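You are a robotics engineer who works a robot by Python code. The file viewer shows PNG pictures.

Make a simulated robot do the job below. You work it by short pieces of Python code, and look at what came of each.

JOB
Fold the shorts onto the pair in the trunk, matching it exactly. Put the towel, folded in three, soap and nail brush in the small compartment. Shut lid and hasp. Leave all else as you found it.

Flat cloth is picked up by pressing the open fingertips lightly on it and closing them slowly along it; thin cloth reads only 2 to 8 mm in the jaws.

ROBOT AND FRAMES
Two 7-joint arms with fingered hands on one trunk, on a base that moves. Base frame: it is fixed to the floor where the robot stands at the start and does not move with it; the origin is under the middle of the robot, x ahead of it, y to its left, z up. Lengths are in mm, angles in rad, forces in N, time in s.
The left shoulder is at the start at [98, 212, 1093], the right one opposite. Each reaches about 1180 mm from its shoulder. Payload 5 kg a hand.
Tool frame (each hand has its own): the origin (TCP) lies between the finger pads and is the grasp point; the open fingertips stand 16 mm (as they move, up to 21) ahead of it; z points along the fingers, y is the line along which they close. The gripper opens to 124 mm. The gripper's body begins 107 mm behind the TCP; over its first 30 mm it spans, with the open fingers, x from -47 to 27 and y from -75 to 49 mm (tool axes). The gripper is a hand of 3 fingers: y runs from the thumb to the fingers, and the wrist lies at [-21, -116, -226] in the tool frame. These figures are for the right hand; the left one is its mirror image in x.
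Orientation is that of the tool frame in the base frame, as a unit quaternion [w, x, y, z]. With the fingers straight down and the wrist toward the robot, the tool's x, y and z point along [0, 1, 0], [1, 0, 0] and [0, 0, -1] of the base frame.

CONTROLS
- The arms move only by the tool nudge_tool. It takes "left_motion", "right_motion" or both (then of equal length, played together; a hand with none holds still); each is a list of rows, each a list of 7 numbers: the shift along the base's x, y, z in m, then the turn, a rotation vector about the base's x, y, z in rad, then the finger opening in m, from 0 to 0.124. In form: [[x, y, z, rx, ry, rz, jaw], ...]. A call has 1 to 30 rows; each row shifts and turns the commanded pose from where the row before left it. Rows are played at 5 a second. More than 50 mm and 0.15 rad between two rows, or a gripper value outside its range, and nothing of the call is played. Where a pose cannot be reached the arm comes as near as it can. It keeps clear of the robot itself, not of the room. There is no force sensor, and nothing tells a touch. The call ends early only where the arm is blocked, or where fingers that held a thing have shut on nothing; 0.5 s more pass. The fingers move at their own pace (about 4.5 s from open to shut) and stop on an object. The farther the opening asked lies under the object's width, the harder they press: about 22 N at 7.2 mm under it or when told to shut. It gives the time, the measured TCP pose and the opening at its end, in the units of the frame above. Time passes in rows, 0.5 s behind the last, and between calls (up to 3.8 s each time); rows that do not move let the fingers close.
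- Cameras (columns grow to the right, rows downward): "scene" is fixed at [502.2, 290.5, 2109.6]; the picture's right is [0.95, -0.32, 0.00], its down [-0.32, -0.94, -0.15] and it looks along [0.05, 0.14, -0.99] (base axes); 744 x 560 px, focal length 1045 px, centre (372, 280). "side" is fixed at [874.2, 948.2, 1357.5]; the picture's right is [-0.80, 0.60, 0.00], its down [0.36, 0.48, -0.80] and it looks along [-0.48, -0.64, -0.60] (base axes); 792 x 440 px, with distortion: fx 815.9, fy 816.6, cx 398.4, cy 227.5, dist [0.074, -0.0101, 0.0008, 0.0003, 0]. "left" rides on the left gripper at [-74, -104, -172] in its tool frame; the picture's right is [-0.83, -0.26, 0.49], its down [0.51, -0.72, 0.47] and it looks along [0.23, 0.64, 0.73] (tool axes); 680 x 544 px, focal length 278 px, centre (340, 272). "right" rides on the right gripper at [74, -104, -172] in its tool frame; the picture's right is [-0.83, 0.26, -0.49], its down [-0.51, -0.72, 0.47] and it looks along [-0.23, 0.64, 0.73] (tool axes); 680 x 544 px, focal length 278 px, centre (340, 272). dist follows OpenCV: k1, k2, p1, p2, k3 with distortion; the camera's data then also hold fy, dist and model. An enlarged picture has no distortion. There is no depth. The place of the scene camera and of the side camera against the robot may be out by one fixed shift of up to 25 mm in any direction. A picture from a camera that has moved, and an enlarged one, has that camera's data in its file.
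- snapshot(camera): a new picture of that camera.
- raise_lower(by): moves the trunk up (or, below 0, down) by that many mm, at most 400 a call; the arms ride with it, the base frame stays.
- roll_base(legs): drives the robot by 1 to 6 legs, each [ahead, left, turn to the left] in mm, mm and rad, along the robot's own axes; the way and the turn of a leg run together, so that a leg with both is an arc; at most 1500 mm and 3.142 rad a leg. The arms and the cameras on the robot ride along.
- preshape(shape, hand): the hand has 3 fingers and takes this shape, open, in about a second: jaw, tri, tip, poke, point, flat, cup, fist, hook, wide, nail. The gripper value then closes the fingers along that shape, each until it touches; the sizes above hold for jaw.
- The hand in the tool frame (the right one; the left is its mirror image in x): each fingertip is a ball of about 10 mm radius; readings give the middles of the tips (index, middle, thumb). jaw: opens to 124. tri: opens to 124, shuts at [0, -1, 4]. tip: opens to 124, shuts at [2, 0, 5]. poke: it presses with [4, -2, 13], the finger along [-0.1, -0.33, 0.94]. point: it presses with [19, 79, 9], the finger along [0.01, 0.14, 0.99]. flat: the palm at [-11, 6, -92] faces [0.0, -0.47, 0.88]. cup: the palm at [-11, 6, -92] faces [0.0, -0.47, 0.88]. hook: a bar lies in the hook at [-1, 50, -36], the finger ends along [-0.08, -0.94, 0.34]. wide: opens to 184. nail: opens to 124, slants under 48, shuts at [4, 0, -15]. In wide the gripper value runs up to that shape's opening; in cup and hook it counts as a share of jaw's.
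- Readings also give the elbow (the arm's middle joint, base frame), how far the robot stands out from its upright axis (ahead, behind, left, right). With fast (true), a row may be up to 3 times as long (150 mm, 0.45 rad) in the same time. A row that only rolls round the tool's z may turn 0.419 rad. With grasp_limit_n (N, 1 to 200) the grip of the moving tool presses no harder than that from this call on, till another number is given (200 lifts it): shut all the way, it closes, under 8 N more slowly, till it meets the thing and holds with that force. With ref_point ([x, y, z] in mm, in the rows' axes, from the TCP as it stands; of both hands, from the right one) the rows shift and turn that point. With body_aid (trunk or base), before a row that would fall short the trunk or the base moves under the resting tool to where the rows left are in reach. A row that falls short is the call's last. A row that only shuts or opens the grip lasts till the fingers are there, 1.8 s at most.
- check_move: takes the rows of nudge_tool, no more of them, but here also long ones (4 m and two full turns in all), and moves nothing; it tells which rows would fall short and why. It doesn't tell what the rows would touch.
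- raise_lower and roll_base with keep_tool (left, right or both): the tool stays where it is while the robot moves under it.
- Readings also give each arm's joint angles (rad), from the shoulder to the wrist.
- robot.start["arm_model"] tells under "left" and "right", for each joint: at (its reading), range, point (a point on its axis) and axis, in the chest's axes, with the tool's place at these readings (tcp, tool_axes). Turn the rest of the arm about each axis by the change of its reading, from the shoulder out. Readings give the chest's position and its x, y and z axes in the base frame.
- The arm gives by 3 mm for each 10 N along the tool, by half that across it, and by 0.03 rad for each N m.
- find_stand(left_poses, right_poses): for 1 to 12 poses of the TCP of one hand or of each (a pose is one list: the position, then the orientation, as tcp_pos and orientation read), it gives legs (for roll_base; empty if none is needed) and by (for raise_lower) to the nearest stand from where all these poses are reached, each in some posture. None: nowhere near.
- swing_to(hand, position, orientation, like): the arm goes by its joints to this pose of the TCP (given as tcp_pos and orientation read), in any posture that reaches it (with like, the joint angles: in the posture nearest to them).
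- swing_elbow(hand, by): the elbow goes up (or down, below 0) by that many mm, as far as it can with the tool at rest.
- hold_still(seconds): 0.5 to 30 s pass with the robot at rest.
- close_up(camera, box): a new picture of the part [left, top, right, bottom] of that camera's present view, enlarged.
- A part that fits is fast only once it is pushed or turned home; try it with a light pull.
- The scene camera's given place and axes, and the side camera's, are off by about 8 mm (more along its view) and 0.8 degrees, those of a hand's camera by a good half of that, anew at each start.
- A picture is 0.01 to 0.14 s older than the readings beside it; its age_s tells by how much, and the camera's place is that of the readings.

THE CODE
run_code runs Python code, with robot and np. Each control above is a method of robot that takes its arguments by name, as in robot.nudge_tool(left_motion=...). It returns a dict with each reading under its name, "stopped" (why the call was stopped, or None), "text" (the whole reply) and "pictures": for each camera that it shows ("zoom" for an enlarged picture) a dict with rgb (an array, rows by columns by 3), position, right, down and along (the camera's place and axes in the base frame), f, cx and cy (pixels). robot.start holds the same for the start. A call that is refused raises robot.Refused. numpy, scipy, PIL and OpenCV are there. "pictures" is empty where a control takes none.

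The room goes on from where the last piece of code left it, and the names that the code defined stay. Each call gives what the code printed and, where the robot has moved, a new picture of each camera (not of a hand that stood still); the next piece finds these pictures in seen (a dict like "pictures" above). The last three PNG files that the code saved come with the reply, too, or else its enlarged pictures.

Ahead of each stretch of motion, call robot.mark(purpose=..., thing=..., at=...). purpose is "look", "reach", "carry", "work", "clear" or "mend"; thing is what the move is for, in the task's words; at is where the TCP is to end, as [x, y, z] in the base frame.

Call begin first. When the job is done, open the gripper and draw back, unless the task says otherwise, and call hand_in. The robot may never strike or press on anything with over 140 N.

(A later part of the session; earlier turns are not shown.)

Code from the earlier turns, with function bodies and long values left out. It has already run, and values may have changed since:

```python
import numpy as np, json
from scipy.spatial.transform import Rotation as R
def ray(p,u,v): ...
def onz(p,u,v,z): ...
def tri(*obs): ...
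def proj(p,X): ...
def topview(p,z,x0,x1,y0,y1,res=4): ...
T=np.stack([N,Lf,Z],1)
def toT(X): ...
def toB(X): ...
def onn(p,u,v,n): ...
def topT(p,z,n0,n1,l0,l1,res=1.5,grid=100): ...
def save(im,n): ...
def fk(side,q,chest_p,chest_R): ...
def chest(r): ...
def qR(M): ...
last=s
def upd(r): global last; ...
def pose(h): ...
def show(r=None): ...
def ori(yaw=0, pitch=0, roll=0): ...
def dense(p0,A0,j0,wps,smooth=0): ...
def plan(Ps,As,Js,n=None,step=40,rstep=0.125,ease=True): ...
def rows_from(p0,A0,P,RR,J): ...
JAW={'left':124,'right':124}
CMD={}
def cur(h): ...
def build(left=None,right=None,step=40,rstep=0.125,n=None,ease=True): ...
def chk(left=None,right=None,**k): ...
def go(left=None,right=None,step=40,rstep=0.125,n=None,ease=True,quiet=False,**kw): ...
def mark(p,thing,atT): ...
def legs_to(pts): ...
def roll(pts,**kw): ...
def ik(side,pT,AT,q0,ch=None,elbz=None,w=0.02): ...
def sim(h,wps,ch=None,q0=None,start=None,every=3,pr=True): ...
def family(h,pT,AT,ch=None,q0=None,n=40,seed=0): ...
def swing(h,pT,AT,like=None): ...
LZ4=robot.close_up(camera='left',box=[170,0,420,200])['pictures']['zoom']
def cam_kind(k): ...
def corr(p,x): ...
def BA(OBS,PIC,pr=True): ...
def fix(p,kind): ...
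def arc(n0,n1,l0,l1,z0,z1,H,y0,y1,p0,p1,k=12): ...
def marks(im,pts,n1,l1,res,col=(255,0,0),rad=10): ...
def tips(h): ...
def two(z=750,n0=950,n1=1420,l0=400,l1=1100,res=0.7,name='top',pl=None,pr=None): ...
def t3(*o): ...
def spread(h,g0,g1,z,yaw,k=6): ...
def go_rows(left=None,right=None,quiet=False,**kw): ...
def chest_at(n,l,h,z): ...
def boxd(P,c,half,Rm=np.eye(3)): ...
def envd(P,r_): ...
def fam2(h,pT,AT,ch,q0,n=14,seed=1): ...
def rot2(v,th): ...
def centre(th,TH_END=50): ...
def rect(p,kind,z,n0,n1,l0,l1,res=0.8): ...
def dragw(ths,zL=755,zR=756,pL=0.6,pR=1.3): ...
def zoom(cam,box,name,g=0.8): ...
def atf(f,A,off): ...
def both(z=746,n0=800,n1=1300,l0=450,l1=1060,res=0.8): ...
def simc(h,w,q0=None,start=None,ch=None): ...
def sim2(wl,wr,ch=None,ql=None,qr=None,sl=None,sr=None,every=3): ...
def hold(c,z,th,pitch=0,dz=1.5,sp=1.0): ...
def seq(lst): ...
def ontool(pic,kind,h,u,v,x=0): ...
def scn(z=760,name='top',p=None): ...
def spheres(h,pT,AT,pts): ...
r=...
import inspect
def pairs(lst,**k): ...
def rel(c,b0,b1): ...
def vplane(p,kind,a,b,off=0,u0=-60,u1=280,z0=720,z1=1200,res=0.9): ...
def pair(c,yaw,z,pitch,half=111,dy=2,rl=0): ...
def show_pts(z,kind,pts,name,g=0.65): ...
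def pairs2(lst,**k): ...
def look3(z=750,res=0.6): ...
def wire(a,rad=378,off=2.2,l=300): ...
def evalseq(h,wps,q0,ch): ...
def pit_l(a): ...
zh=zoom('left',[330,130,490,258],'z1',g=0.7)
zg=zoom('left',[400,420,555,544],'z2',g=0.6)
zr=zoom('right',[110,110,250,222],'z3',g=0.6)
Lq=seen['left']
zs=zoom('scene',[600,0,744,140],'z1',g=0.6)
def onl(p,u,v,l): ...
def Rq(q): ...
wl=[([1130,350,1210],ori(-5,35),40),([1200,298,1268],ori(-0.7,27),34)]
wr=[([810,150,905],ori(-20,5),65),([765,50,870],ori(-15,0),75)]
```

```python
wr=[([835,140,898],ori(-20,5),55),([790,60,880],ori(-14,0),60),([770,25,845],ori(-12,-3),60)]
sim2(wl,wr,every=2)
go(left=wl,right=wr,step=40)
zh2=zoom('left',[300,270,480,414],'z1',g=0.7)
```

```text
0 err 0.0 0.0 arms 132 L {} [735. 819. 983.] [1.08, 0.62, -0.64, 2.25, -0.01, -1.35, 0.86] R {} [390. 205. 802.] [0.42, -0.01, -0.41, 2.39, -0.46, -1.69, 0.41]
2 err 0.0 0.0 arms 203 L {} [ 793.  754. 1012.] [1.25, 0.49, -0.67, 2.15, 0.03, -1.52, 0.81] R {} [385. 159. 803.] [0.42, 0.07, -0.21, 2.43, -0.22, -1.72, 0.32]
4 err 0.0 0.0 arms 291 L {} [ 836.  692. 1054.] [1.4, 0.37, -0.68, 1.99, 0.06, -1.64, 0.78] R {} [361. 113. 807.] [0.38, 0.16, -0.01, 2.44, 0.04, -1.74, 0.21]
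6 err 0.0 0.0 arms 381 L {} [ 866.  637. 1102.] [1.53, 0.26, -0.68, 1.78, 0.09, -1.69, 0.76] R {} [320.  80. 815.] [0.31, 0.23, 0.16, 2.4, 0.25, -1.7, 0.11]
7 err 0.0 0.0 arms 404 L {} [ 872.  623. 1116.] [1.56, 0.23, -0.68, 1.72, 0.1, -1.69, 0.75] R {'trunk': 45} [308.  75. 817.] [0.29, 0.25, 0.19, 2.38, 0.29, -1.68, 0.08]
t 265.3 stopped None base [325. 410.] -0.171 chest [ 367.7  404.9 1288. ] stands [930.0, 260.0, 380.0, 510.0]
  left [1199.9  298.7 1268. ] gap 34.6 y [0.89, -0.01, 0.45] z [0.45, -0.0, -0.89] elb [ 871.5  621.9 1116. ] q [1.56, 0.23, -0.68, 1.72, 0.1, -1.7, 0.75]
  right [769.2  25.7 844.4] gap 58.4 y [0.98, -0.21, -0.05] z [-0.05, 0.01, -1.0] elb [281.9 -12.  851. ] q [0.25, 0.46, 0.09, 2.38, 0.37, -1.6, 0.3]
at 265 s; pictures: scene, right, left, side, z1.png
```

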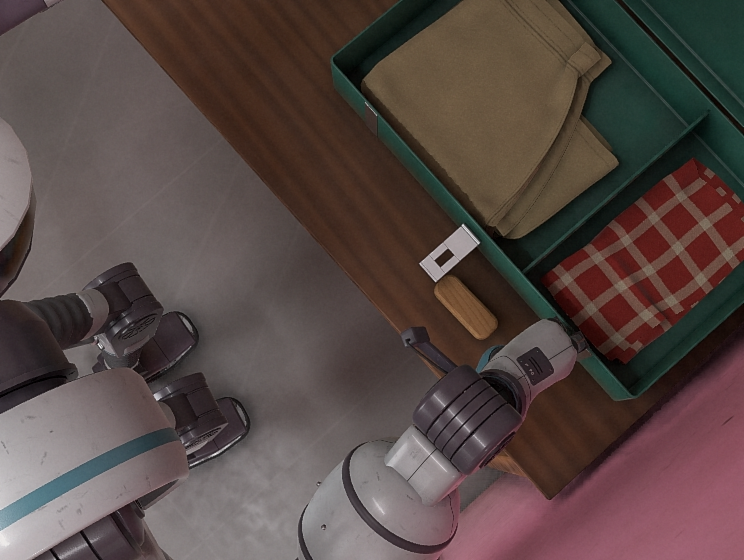

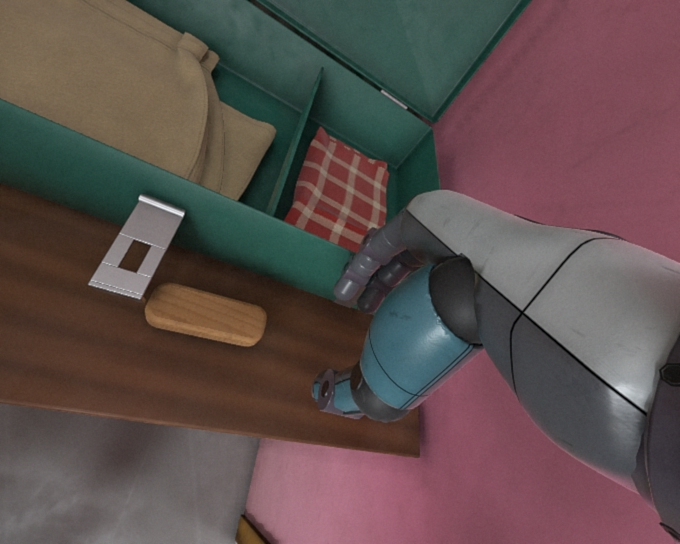

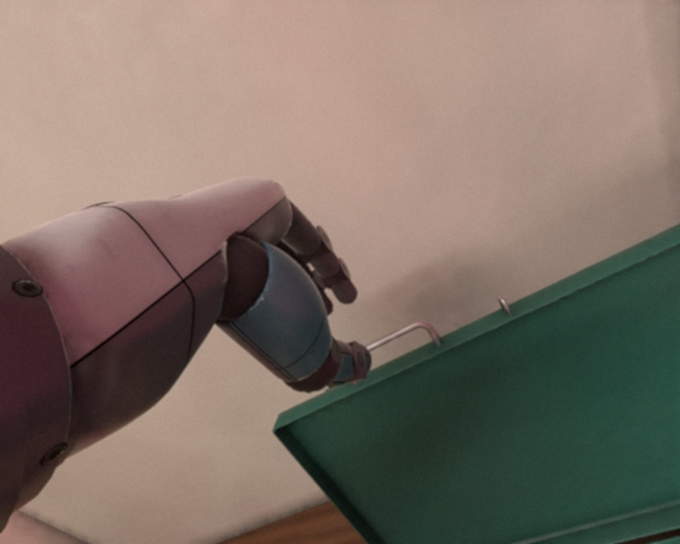

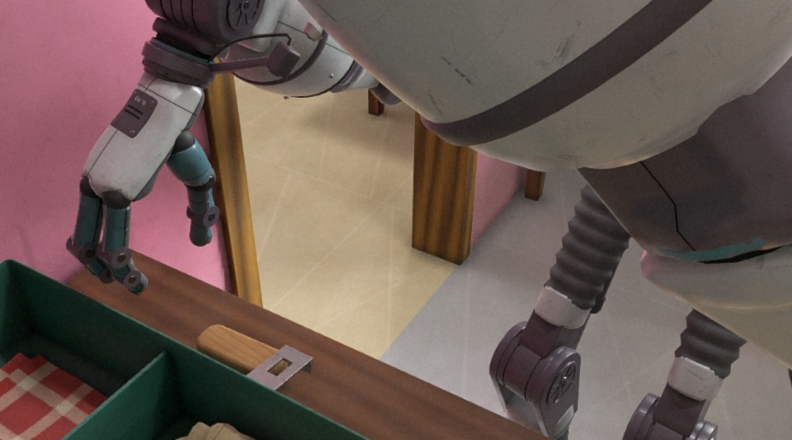

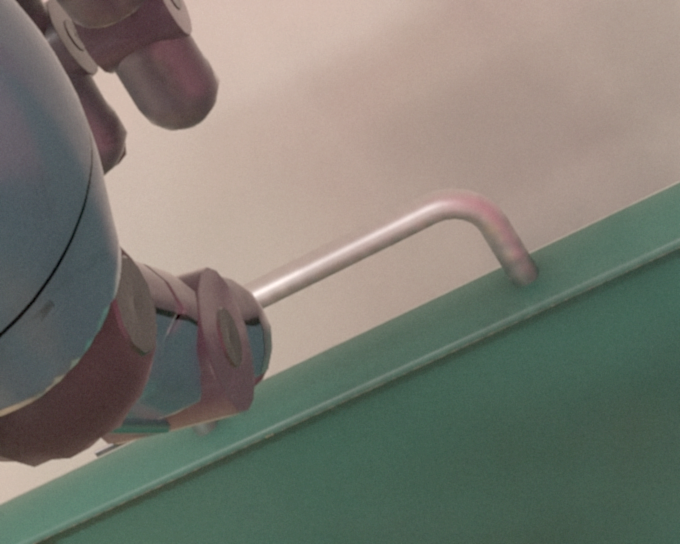

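```python
def planeof(p,k,a,b):
    q=fix(p,k);o,d1=ray(q,*a);_,d2=ray(q,*b);nn=np.cross(d1,d2);nn/=np.linalg.norm(nn);return T.T@nn,toT(o)
def line_at_l(pls,l):
    A=np.array([[p[0][0],p[0][2]] for p in pls]);bb=np.array([p[0]@p[1]-p[0][1]*l for p in pls]);x=np.linalg.lstsq(A,bb,rcond=None)[0];return np.array([x[0],l,x[1]])
pls=[planeof(zh,'L',(135,334),(305,219)),planeof(zh2,'L',(270,292),(420,216))]
for l_ in(270,295,320): print('bar',line_at_l(pls,l_).round(1))
print('corner',t3((zh,'L',345,208),(zh2,'L',462,203)),'foot',t3((zh,'L',402,272),(zh2,'L',525,277)),t3((zh,'L',128,443),(zh2,'L',205,428)))
pls2=[planeof(zh,'L',(100,474),(600,162)),planeof(zh2,'L',(130,500),(600,282))]
for l_ in(200,295,380): print('rim',line_at_l(pls2,l_).round(1))
print('staple',t3((zh,'L',577,107),(seen['left'],'L',501,301)))
zb=zoom('right',[70,180,290,356],'z2',g=0.7);zbS=zoom('scene',[400,210,530,350],'z3',g=0.7);zbD=zoom('side',[170,300,350,410],'z1',g=0.7)
```

```text
bar [1255.5  270.  1198.7]
bar [1256.7  295.  1198. ]
bar [1257.9  320.  1197.2]
corner (array([1255.5,  249.9, 1195.6]), [0.9, 0.9]) foot (array([1250.1,  246.2, 1169.2]), [0.8, 0.8]) (array([1251.8,  346.4, 1169.5]), [0.7, 0.7])
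rim [1241.   200.  1165.6]
rim [1242.4  295.  1165.8]
rim [1243.6  380.  1165.9]
staple (array([1247.6,  177. , 1183.8]), [1.5, 1.5])
at 265 s; pictures: z2.png, z3.png, z1.png
```

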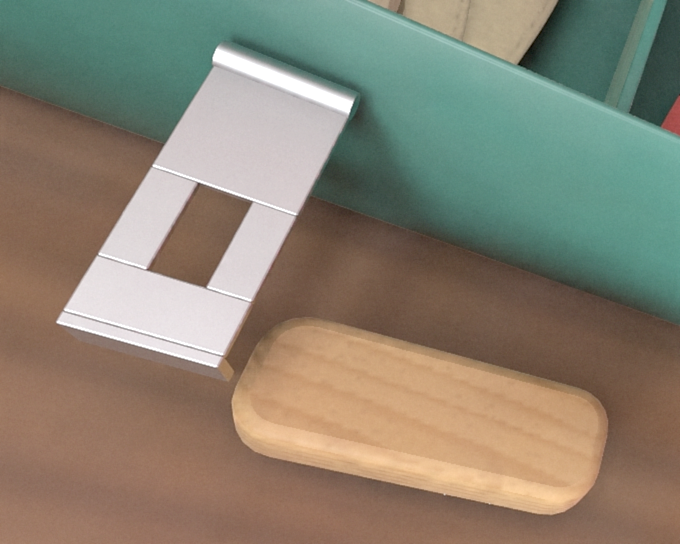

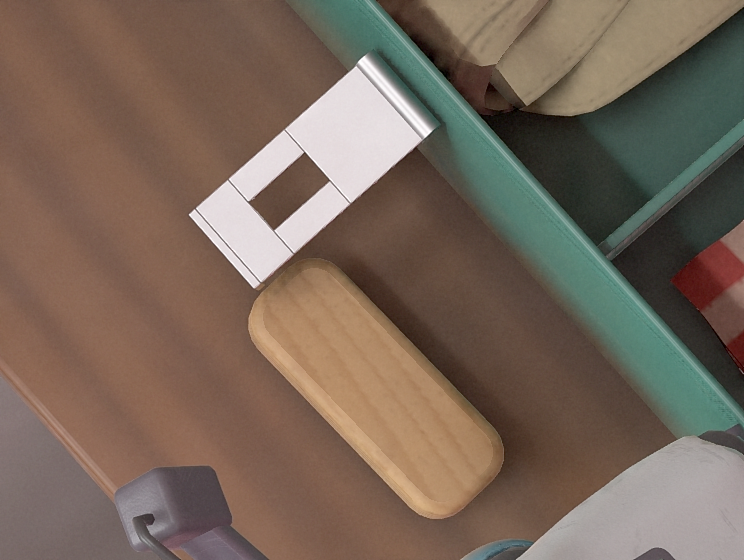

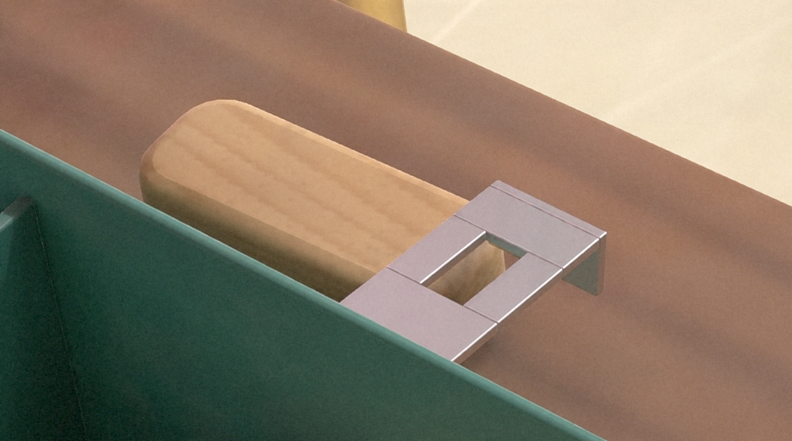

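```python
HING=np.array([1187.5,838.5]);RAD=366.1
A27=ori(-0.7,27);W0=np.array([1256.7,294,1198.])
mark('reach','lid',W0)
go(left=[(W0-A27[:,2]*42,A27,30),(W0+A27[:,2]*1.0,A27,28)],step=20)
zh3=zoom('left',[290,260,440,380],'z1',g=0.7)
```

```text
t 267.6 stopped None base [325. 410.] -0.171 chest [ 367.6  404.2 1287.9] stands [990.0, 260.0, 390.0, 510.0]
  left [1258.   294.  1197.3] gap 30.6 y [0.89, -0.01, 0.45] z [0.45, -0.0, -0.89] elb [ 861.9  625.  1090.1] q [1.51, 0.24, -0.7, 1.58, 0.06, -1.51, 0.77]
  right [769.1  25.2 844.3] gap 58.4 y [0.98, -0.21, -0.05] z [-0.05, 0.01, -1.0] elb [283.  -12.5 851.2] q [0.25, 0.46, 0.09, 2.38, 0.37, -1.61, 0.3]
at 268 s; pictures: scene, left, side, z1.png
```

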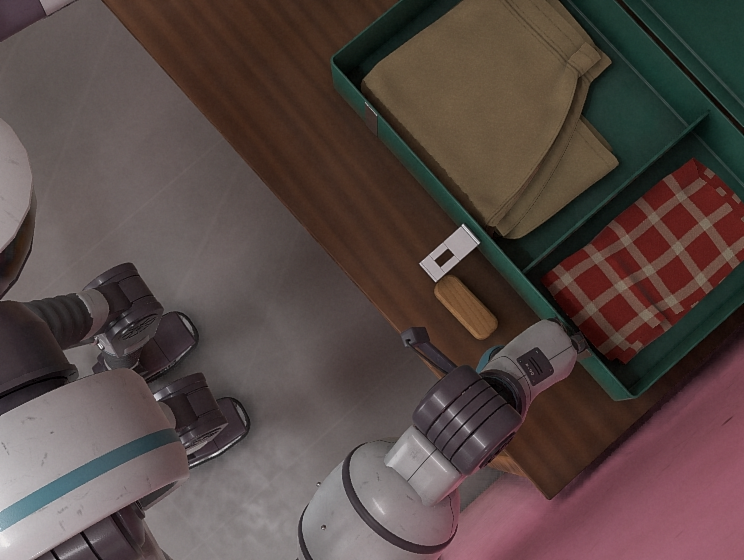

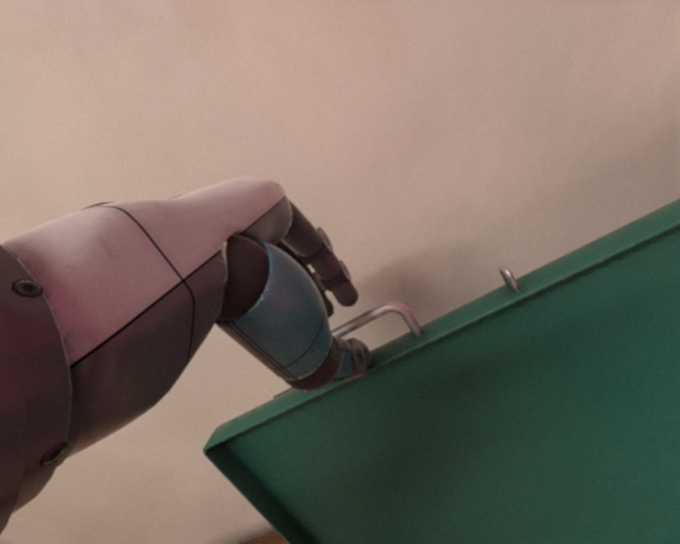

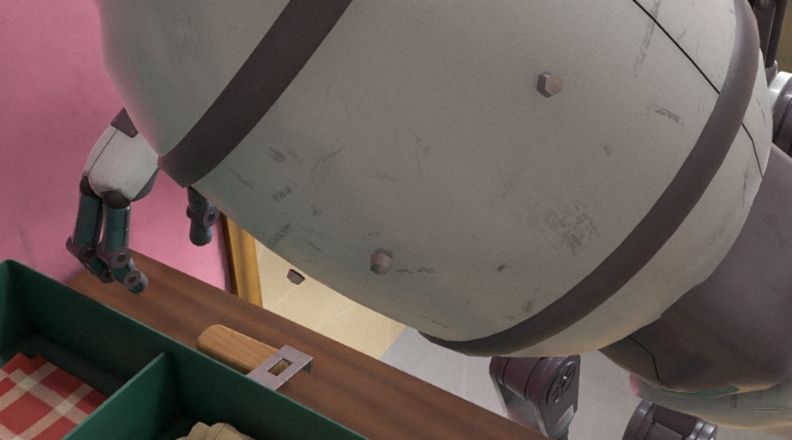

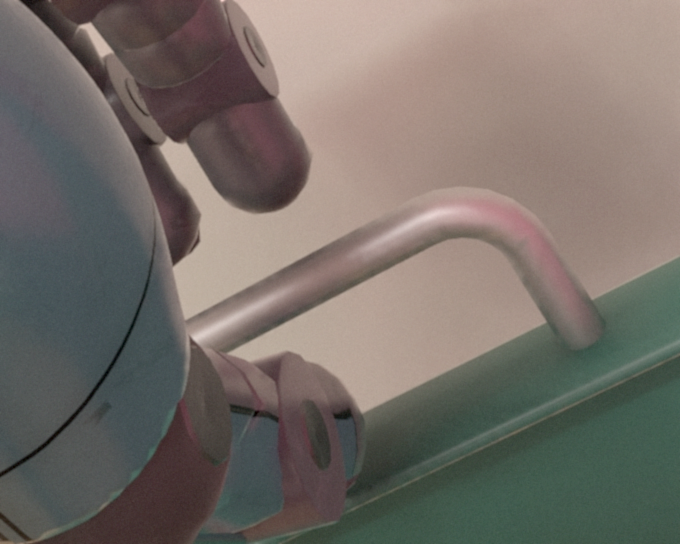

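```python
pls.append(planeof(zh3,'L',(200,335),(420,220)))
print('bar',line_at_l(pls,294).round(1),line_at_l([pls[0],pls[2]],294).round(1),line_at_l(pls[1:],294).round(1))
print(t3((zh2,'L',525,277),(zh3,'L',580,333)),t3((zh,'L',402,272),(zh3,'L',580,333)))
def lidpose(b,rad=None,pit=None):
    rad=rad or RAD;a=np.radians(b)
    n_=HING[0]-rad*np.cos(a);p=np.array([n_,294-0.012*(n_-1257),HING[1]+rad*np.sin(a)])
    pit=pit if pit is not None else np.interp(b,[0,50,101],[44,38,27])
    return p,ori(-0.7,pit)
wl=[lidpose(b) for b in np.linspace(95,1.5,15)]
chk(left=wl)
sim2(wl,[(cur('right')[0],cur('right')[1])],every=2)
```

```text
bar [1257.4  294.  1198.1] [1258.8  294.  1198.1] [1247.5  294.  1205.2]
(array([1246.7,  246.6, 1172.9]), [0.0, 0.0]) (array([1250.1,  246.3, 1169.4]), [1.0, 1.0])
17 rows: every row is in reach
0 err 0.0 0.0 arms 385 L {'handle': 28} [ 858.  630. 1083.] [1.49, 0.25, -0.71, 1.65, 0.05, -1.55, 0.78] R {'trunk': 45} [284. -13. 852.] [0.26, 0.46, 0.09, 2.38, 0.37, -1.61, 0.3]
2 err 0.0 0.0 arms 348 L {} [ 845.  646. 1057.] [1.43, 0.28, -0.73, 1.88, -0.01, -1.68, 0.83] R {'trunk': 45} [284. -13. 852.] [0.26, 0.46, 0.09, 2.38, 0.37, -1.61, 0.3]
4 err 0.0 0.0 arms 280 L {} [ 827.  657. 1029.] [1.36, 0.3, -0.79, 2.08, -0.09, -1.79, 0.87] R {'trunk': 45} [284. -13. 852.] [0.26, 0.46, 0.09, 2.38, 0.37, -1.61, 0.3]
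6 err 0.0 0.0 arms 214 L {} [805. 668. 998.] [1.28, 0.31, -0.88, 2.25, -0.22, -1.88, 0.92] R {'trunk': 45} [284. -13. 852.] [0.26, 0.46, 0.09, 2.38, 0.37, -1.61, 0.3]
8 err 0.0 0.0 arms 155 L {} [776. 681. 964.] [1.19, 0.34, -1.02, 2.37, -0.39, -1.92, 0.97] R {'trunk': 45} [284. -13. 852.] [0.26, 0.46, 0.09, 2.38, 0.37, -1.61, 0.3]
10 err 0.0 0.0 arms 98 L {} [739. 698. 932.] [1.09, 0.37, -1.17, 2.42, -0.57, -1.93, 1.05] R {'trunk': 45} [284. -13. 852.] [0.26, 0.46, 0.09, 2.38, 0.37, -1.61, 0.3]
12 err 0.0 0.0 arms 69 L {} [699. 723. 905.] [0.99, 0.41, -1.32, 2.4, -0.74, -1.88, 1.15] R {'trunk': 45} [284. -13. 852.] [0.26, 0.46, 0.09, 2.38, 0.37, -1.61, 0.3]
14 err 0.0 0.0 arms 90 L {} [663. 748. 889.] [0.9, 0.45, -1.43, 2.31, -0.88, -1.82, 1.3] R {'trunk': 45} [284. -13. 852.] [0.26, 0.46, 0.09, 2.38, 0.37, -1.61, 0.3]
16 err 0.0 0.0 arms 129 L {} [643. 760. 882.] [0.85, 0.47, -1.48, 2.21, -0.95, -1.76, 1.42] R {'trunk': 45} [284. -13. 852.] [0.26, 0.46, 0.09, 2.38, 0.37, -1.61, 0.3]
at 268 s; pictures: scene, side
```

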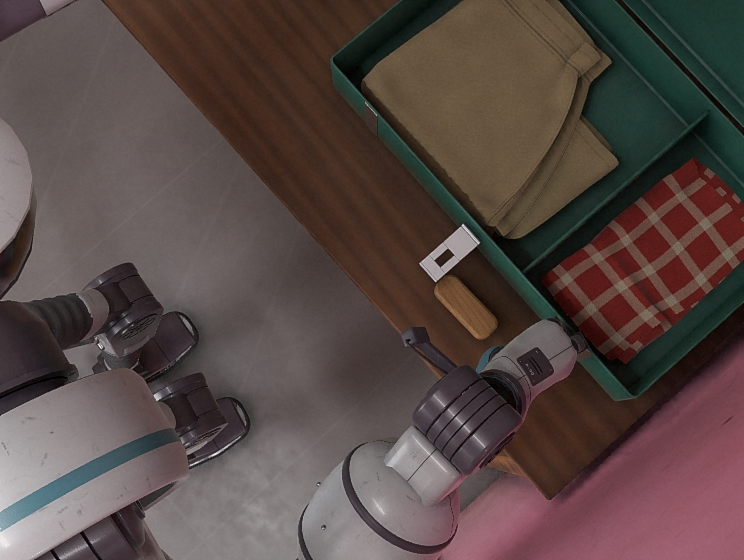

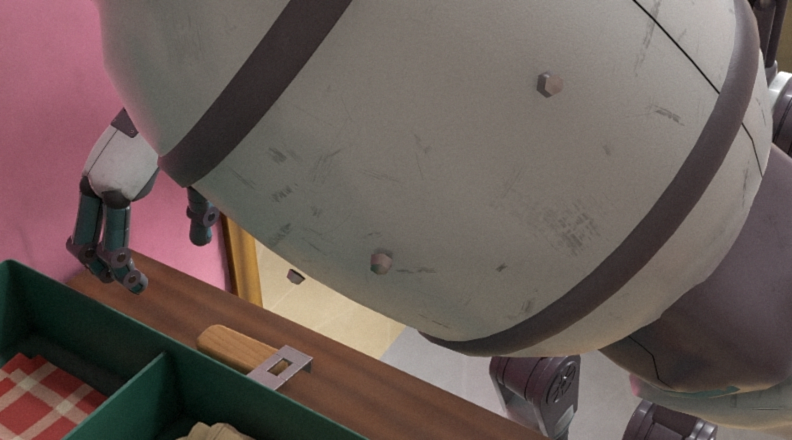

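```python
mark('work','lid',lidpose(75)[0])
p0,A0=cur('left')
go_rows(left=[(p0,A0,0),(p0,A0,0)],grasp_limit_n=200)
go_rows(left=[(*lidpose(b,RAD-1),0) for b in(99.5,97,93.5,89.5,85,80.5,77,75)])
def liderr():
    p=pose('left')[0];c=cur('left')[0];d=np.array([HING[0]-p[0],p[2]-HING[1]]);dc=np.array([HING[0]-c[0],c[2]-HING[1]])
    print('angle',np.degrees(np.arctan2(d[1],d[0])).round(1),'cmd',np.degrees(np.arctan2(dc[1],dc[0])).round(1),'rad',np.linalg.norm(d).round(1),'cmd',np.linalg.norm(dc).round(1),'dl',(p[1]-c[1]).round(1))
liderr()
z_=zoom('left',[290,260,440,380],'z1',g=0.7)
```

```text
t 270.6 stopped None base [325. 410.] -0.171 chest [ 368.2  403.8 1287.8] stands [980.0, 260.0, 390.0, 510.0]
  left [1258.1  293.6 1195.9] gap 4.3 y [0.89, -0.01, 0.45] z [0.45, -0.0, -0.89] elb [ 862.   625.  1088.9] q [1.51, 0.24, -0.7, 1.58, 0.06, -1.51, 0.77]
  right [769.6  25.  844.1] gap 58.4 y [0.98, -0.21, -0.05] z [-0.05, 0.01, -1.0] elb [283.  -12.5 851.2] q [0.25, 0.46, 0.09, 2.38, 0.37, -1.61, 0.3]
t 272.8 stopped None base [325. 410.] -0.171 chest [ 368.5  404.4 1288.5] stands [810.0, 260.0, 410.0, 510.0]
  left [1094.2  296.1 1191.2] gap 3.5 y [0.84, -0.01, 0.54] z [0.54, -0.01, -0.84] elb [ 829.9  657.2 1034. ] q [1.37, 0.3, -0.78, 2.05, -0.08, -1.77, 0.86]
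  right [769.9  25.4 844. ] gap 58.4 y [0.98, -0.21, -0.05] z [-0.05, 0.01, -1.0] elb [282.  -12.1 852.2] q [0.25, 0.45, 0.09, 2.38, 0.37, -1.6, 0.3]
angle 75.2 cmd 75.0 rad 364.8 cmd 365.1 dl 0.1
at 273 s; pictures: scene, left, side, z1.png
```

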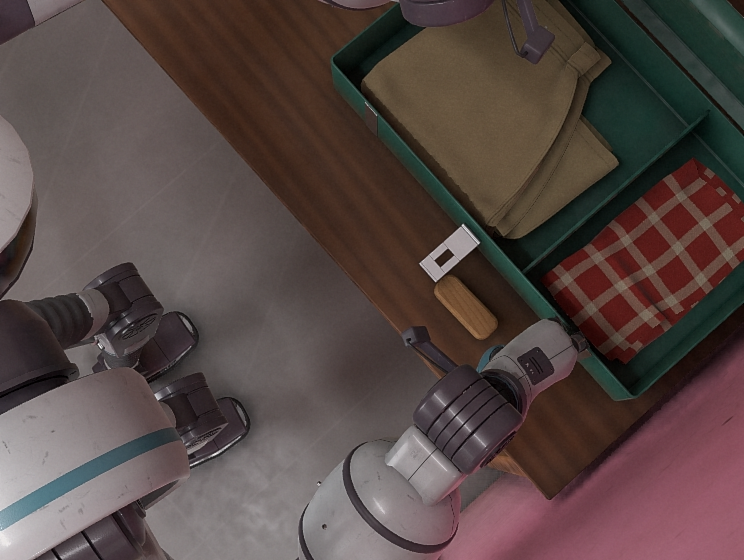

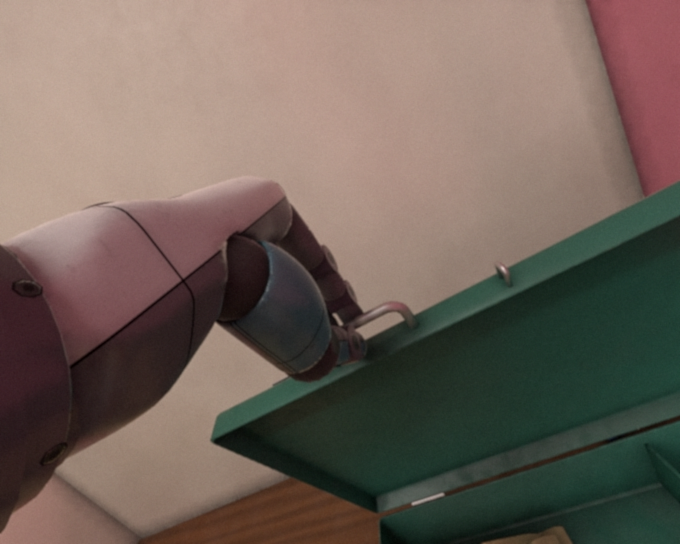

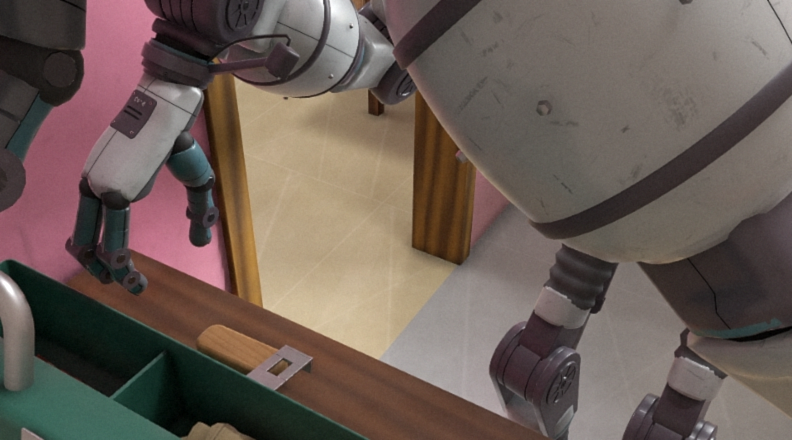

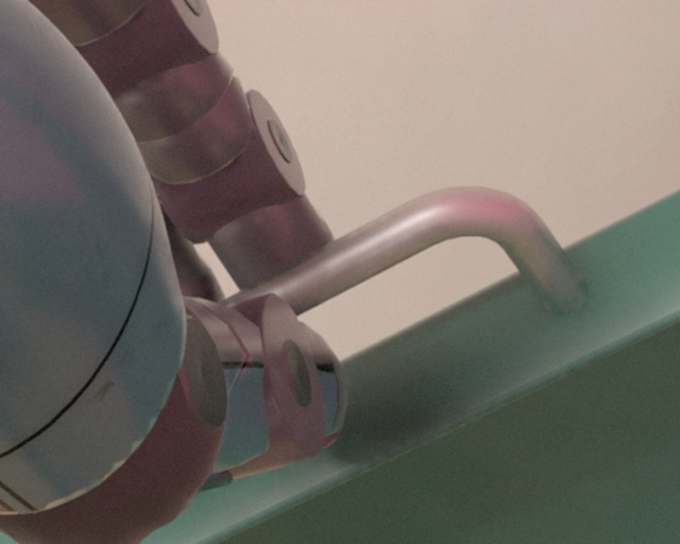

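```python
mark('work','lid',lidpose(8)[0])
go_rows(left=[(*lidpose(b,RAD-1),0) for b in(73,69,64,59,54,49,44,39,34,29,24,19,14.5,10.5,8)])
liderr()
z_=zoom('left',[290,260,440,380],'z1',g=0.7)
```

```text
t 276.3 stopped None base [326. 410.] -0.171 chest [ 368.9  403.5 1287.9] stands [590.0, 260.0, 450.0, 510.0]
  left [828.1 299.3 892. ] gap 0.0 y [0.73, -0.0, 0.69] z [0.69, -0.01, -0.73] elb [545.  741.3 835.9] q [0.6, 0.39, -1.18, 2.28, -1.03, -1.56, 1.17]
  right [769.8  24.8 843.6] gap 58.4 y [0.98, -0.21, -0.05] z [-0.05, 0.01, -1.0] elb [282.1 -12.1 851. ] q [0.25, 0.46, 0.09, 2.38, 0.37, -1.61, 0.3]
angle 8.5 cmd 8.0 rad 363.4 cmd 365.1 dl 0.1
at 276 s; pictures: scene, left, side, z1.png
```

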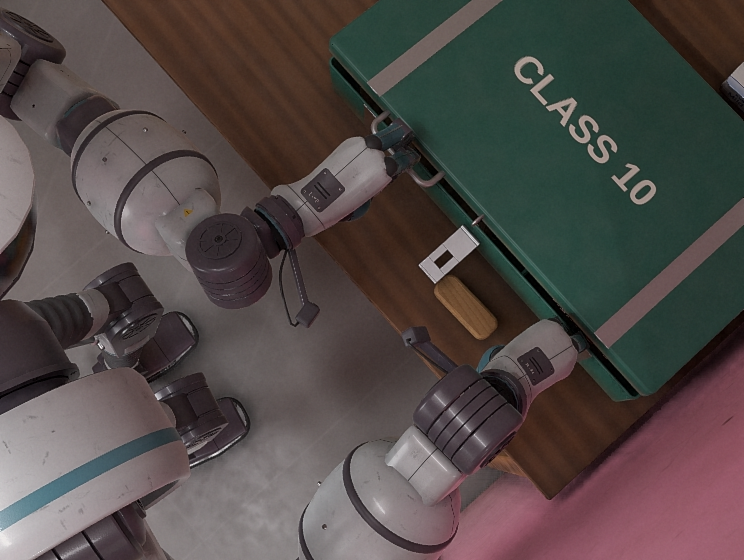

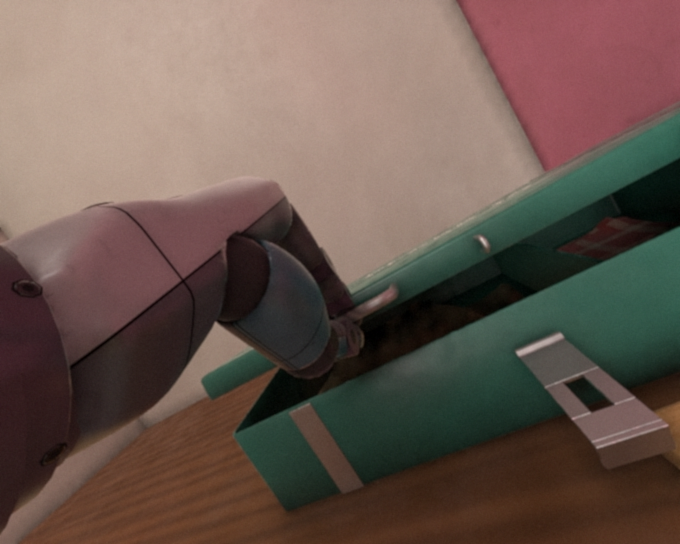

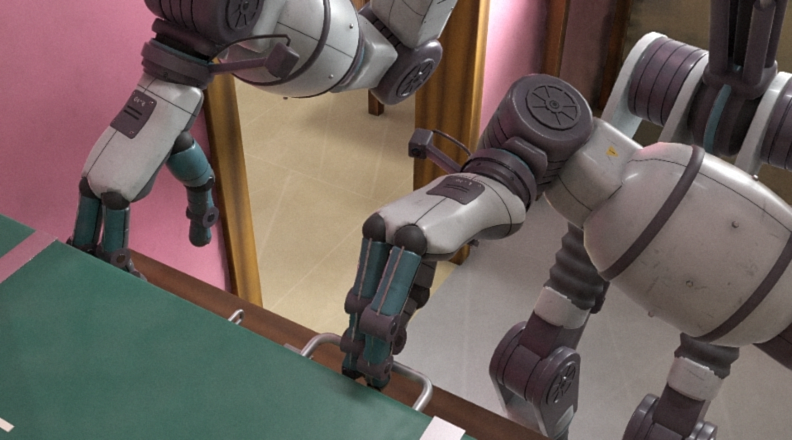

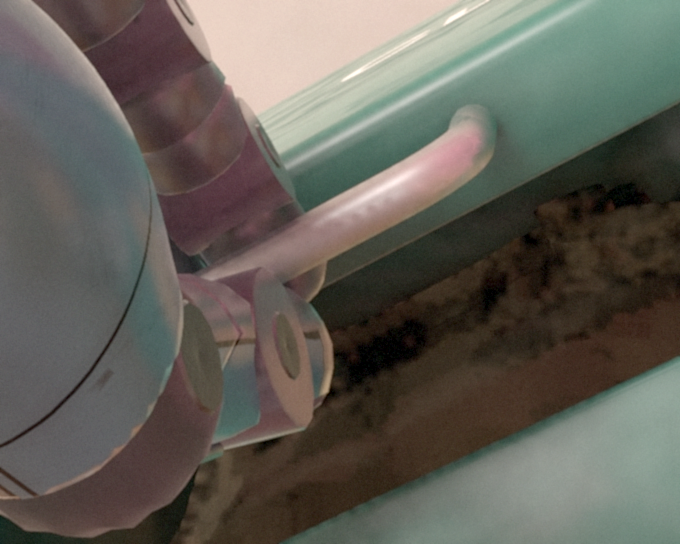

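```python
zs=zoom('scene',[660,30,744,140],'z1',g=0.7)
wr=[([775,30,900],ori(-11,0),64),([810,40,965],ori(-8,8),68),([900,55,975],ori(-4,14),72),([1100,68,950],ori(0,14),76),([1235,72,905],ori(0,8),80)]
sim2([(cur('left')[0],cur('left')[1])],wr,every=2)
chk(right=wr+[([1272,72,860],ori(0,0)),([1272,72,760],ori(0,0))]);
```

```text
0 err 0.0 0.0 arms 108 L {} [545. 742. 835.] [0.6, 0.39, -1.18, 2.28, -1.03, -1.56, 1.17] R {} [293. -18. 852.] [0.27, 0.46, 0.1, 2.41, 0.39, -1.63, 0.3]
2 err 0.0 0.0 arms 145 L {} [545. 742. 835.] [0.6, 0.39, -1.18, 2.28, -1.03, -1.56, 1.17] R {} [336. -32. 856.] [0.38, 0.48, 0.11, 2.48, 0.43, -1.69, 0.31]
4 err 0.0 0.0 arms 151 L {} [545. 742. 835.] [0.6, 0.39, -1.18, 2.28, -1.03, -1.56, 1.17] R {} [387. -34. 858.] [0.5, 0.47, 0.05, 2.43, 0.42, -1.63, 0.28]
6 err 0.0 0.0 arms 140 L {} [545. 742. 835.] [0.6, 0.39, -1.18, 2.28, -1.03, -1.56, 1.17] R {'rightw': 27} [439. -25. 861.] [0.61, 0.43, -0.04, 2.29, 0.39, -1.53, 0.24]
8 err 0.0 0.0 arms 144 L {} [545. 742. 835.] [0.6, 0.39, -1.18, 2.28, -1.03, -1.56, 1.17] R {'rightw': 37} [495. -15. 871.] [0.74, 0.39, -0.11, 2.11, 0.37, -1.46, 0.2]
10 err 0.0 0.0 arms 128 L {} [545. 742. 835.] [0.6, 0.39, -1.18, 2.28, -1.03, -1.56, 1.17] R {} [548.  -1. 887.] [0.86, 0.35, -0.17, 1.91, 0.36, -1.38, 0.15]
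12 err 0.0 0.0 arms 95 L {} [545. 742. 835.] [0.6, 0.39, -1.18, 2.28, -1.03, -1.56, 1.17] R {'lid': 19} [602.  15. 911.] [0.98, 0.3, -0.22, 1.68, 0.35, -1.31, 0.11]
14 err 0.0 0.0 arms 72 L {} [545. 742. 835.] [0.6, 0.39, -1.18, 2.28, -1.03, -1.56, 1.17] R {'lid': -40} [659.  36. 947.] [1.12, 0.23, -0.26, 1.41, 0.34, -1.24, 0.06]
15 err 0.0 0.0 arms 69 L {} [545. 742. 835.] [0.6, 0.39, -1.18, 2.28, -1.03, -1.56, 1.17] R {'lid': -23} [674.  42. 958.] [1.15, 0.22, -0.27, 1.33, 0.34, -1.22, 0.05]
20 rows: every row is in reach
at 276 s; pictures: scene, side, z1.png
```

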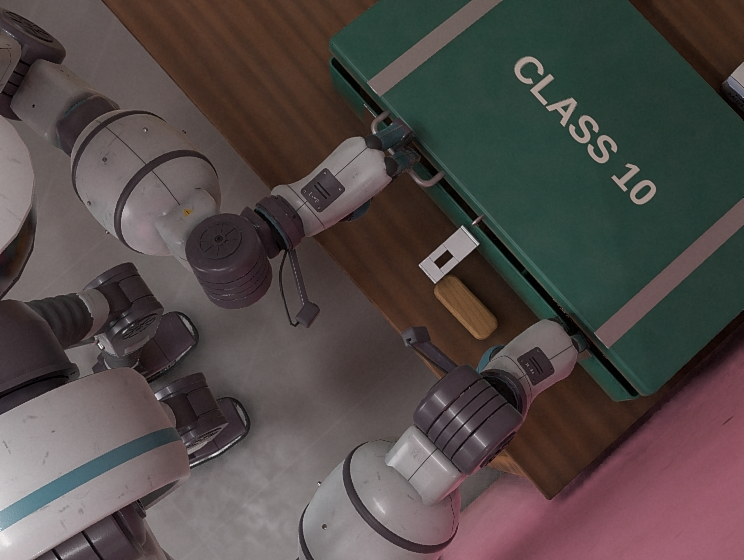

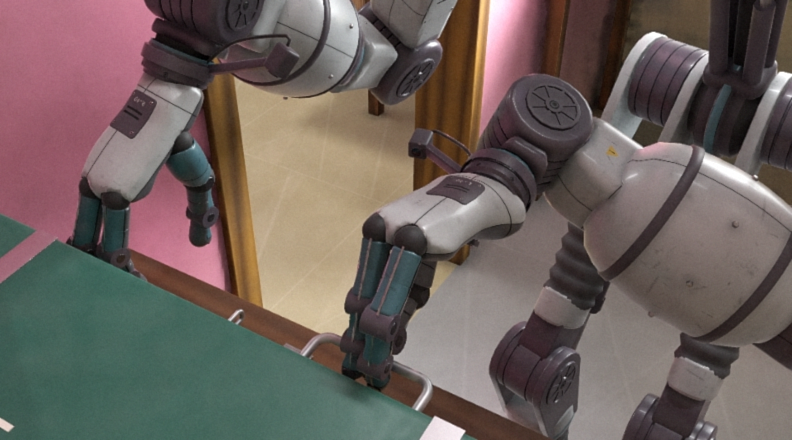

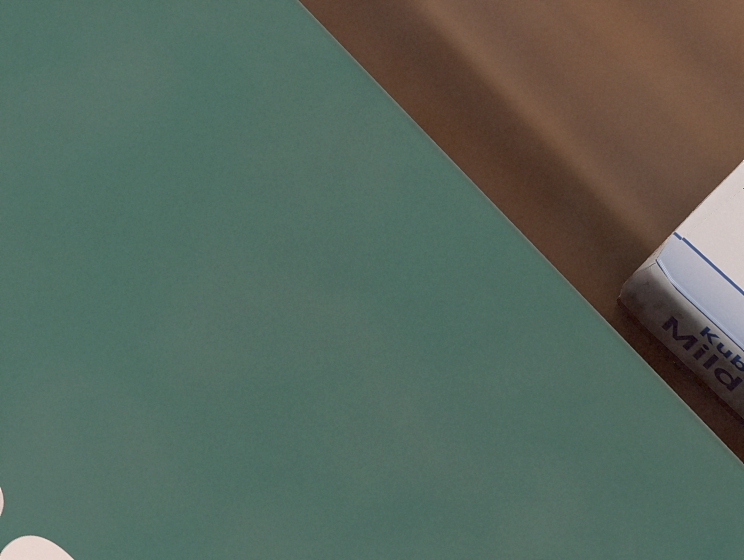

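```python
mark('reach','soap',[1235,75,905])
go(right=[([778,50,900],ori(-14,2),64),([815,100,962],ori(-16,10),68),([860,115,975],ori(-16,14),70)],step=40)
```

```text
t 277.5 stopped None base [325. 410.] -0.171 chest [ 368.5  404.3 1287.9] stands [600.0, 260.0, 450.0, 480.0]
  left [828.7 300.7 892. ] gap 0.0 y [0.73, -0.0, 0.68] z [0.68, -0.01, -0.73] elb [545.  741.3 835.9] q [0.6, 0.39, -1.17, 2.28, -1.03, -1.56, 1.16]
  right [792.8  69.1 921.5] gap 63.8 y [0.96, -0.26, 0.09] z [0.08, -0.02, -1.0] elb [336.9  -0.9 841.1] q [0.37, 0.41, -0.0, 2.51, 0.24, -1.71, 0.39]
at 278 s; pictures: scene, right, side
```

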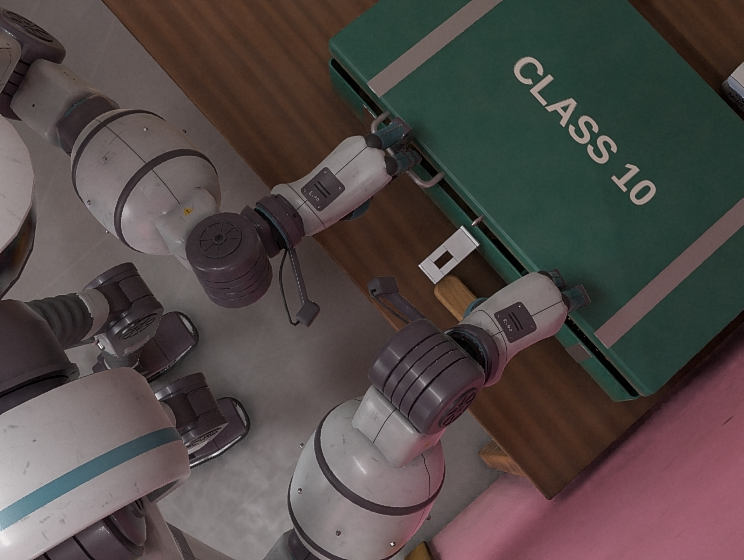

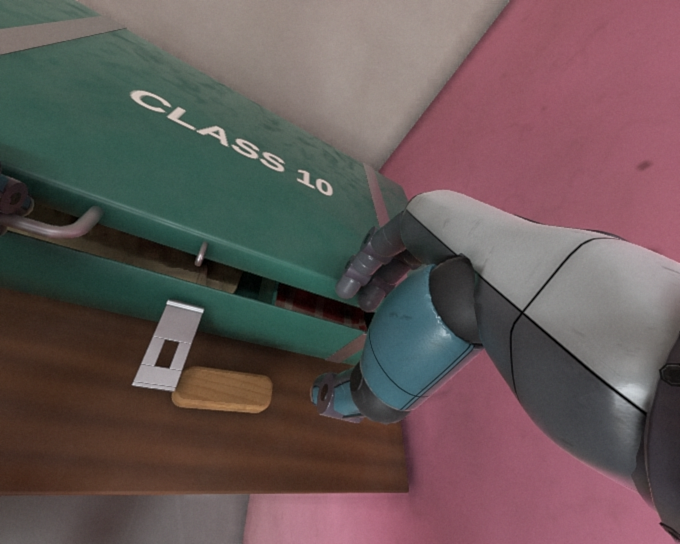

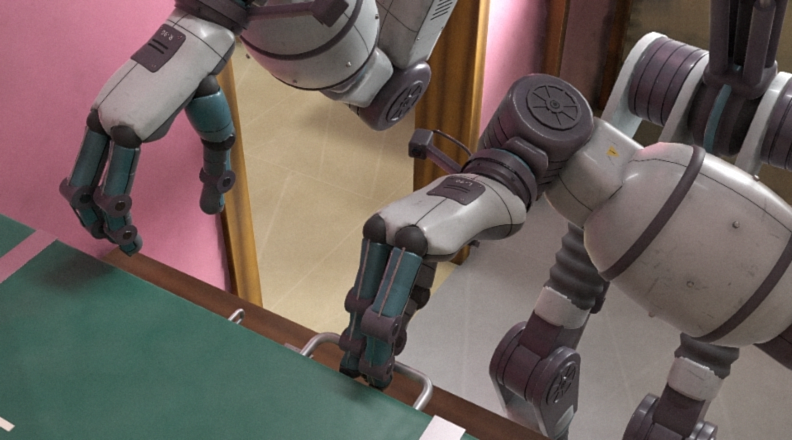

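```python
print(last['text'][:400]);CMD.pop('right');JAW['right']=64
wr=[([803,70,950],ori(-14,-2),66),([850,90,965],ori(-16,2),68),([930,112,970],ori(-17,10),70)]
sim2([(cur('left')[0],cur('left')[1])],wr,every=1)
r=chk(right=wr)
if 'every row' in r['text']: go(right=wr,step=40)
```

```text
time: 277.5
left_tcp_pos: [643.2, 602.8, 892.0]
left_orientation: [0.205, 0.514, 0.775, 0.305]
left_finger_gap: 0.0
left_shape: jaw
left_fingertips: [[-8.6, 2.6, 5.1], [15.6, 3.0, 3.3], [-0.7, -11.6, 2.6]]
left_joint angles: [0.6, 0.389, -1.173, 2.285, -1.026, -1.562, 1.164]
left_elbow: [208.9, 896.1, 835.9]
right_tcp_pos: [701.5, 375.8, 921.5]
right_orientation: [0.029, 0.653, 0.756, 0.033]
right
0 err 0.0 0.0 arms 118 L {} [545. 742. 835.] [0.6, 0.39, -1.18, 2.28, -1.03, -1.56, 1.16] R {} [370.  -7. 844.] [0.45, 0.42, -0.01, 2.49, 0.28, -1.81, 0.4]
1 err 0.0 0.0 arms 118 L {} [545. 742. 835.] [0.6, 0.39, -1.18, 2.28, -1.03, -1.56, 1.16] R {'rightw': 43} [421.  -9. 850.] [0.56, 0.4, -0.04, 2.45, 0.31, -1.93, 0.41]
2 err 0.0 0.0 arms 104 L {} [545. 742. 835.] [0.6, 0.39, -1.18, 2.28, -1.03, -1.56, 1.16] R {} [449.   0. 852.] [0.62, 0.38, -0.11, 2.42, 0.24, -1.91, 0.43]
3 err 0.0 0.0 arms 93 L {} [545. 742. 835.] [0.6, 0.39, -1.18, 2.28, -1.03, -1.56, 1.16] R {} [467.   8. 853.] [0.66, 0.36, -0.16, 2.37, 0.17, -1.85, 0.44]
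4 err 0.0 0.0 arms 84 L {} [545. 742. 835.] [0.6, 0.39, -1.18, 2.28, -1.03, -1.56, 1.16] R {} [483.  16. 854.] [0.69, 0.34, -0.21, 2.32, 0.1, -1.78, 0.46]
5 err 0.0 0.0 arms 79 L {} [545. 742. 835.] [0.6, 0.39, -1.18, 2.28, -1.03, -1.56, 1.16] R {} [491.  20. 855.] [0.71, 0.33, -0.23, 2.3, 0.07, -1.74, 0.46]
6 rows: every row is in reach
t 279.8 stopped None base [325. 410.] -0.171 chest [ 368.8  404.  1287.9] stands [720.0, 260.0, 450.0, 440.0]
  left [828.3 299.5 891.7] gap 0.0 y [0.73, -0.0, 0.68] z [0.68, -0.01, -0.73] elb [544.7 740.5 834.9] q [0.6, 0.39, -1.17, 2.28, -1.03, -1.56, 1.16]
  right [930.4 111.6 970.7] gap 68.0 y [0.94, -0.29, 0.17] z [0.16, -0.05, -0.99] elb [491.  18. 856.] q [0.71, 0.33, -0.23, 2.3, 0.08, -1.74, 0.47]
at 280 s; pictures: scene, right, side
```

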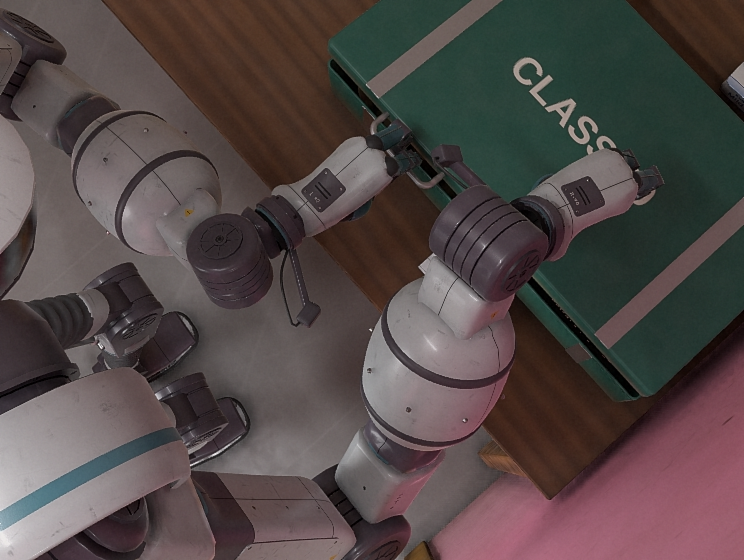

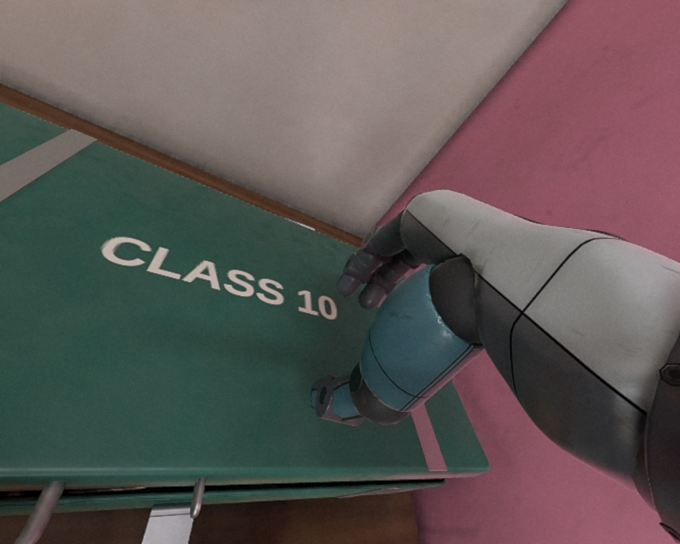

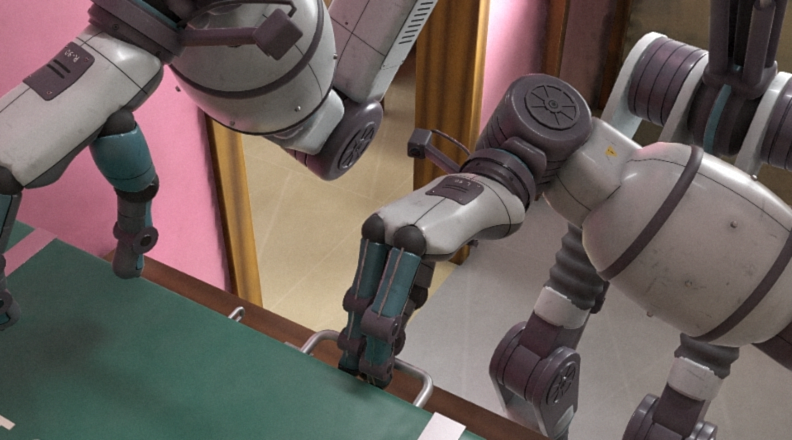

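```python
wr=[([1100,92,950],ori(-8,10),74),([1225,76,915],ori(0,5),80),([1270,72,880],ori(2,0),84)]
r=chk(right=wr)
if 'every row' in r['text']: go(right=wr,step=45)
zs1=zoom('right',[200,290,400,450],'z1',g=0.7)
Rs1=robot.snapshot(camera='right')['pictures']['right']
save(rect(Rs1,'R',768,1180,1380,-40,190,0.35),'top')
```

```text
11 rows: every row is in reach
t 282.4 stopped None base [325. 410.] -0.171 chest [ 368.7  404.  1287.9] stands [1080.0, 260.0, 450.0, 360.0]
  left [828.3 299.5 891.5] gap 0.0 y [0.73, -0.0, 0.68] z [0.68, -0.01, -0.73] elb [544.7 740.5 834.9] q [0.6, 0.39, -1.17, 2.28, -1.03, -1.56, 1.16]
  right [1269.6   72.6  880.6] gap 83.2 y [1.0, 0.03, -0.0] z [-0.0, 0.0, -1.0] elb [ 721.8   51.9 1011. ] q [1.31, 0.18, -0.32, 1.03, 0.4, -1.22, -0.02]
at 282 s; pictures: scene, right, side, z1.png, top.png
```

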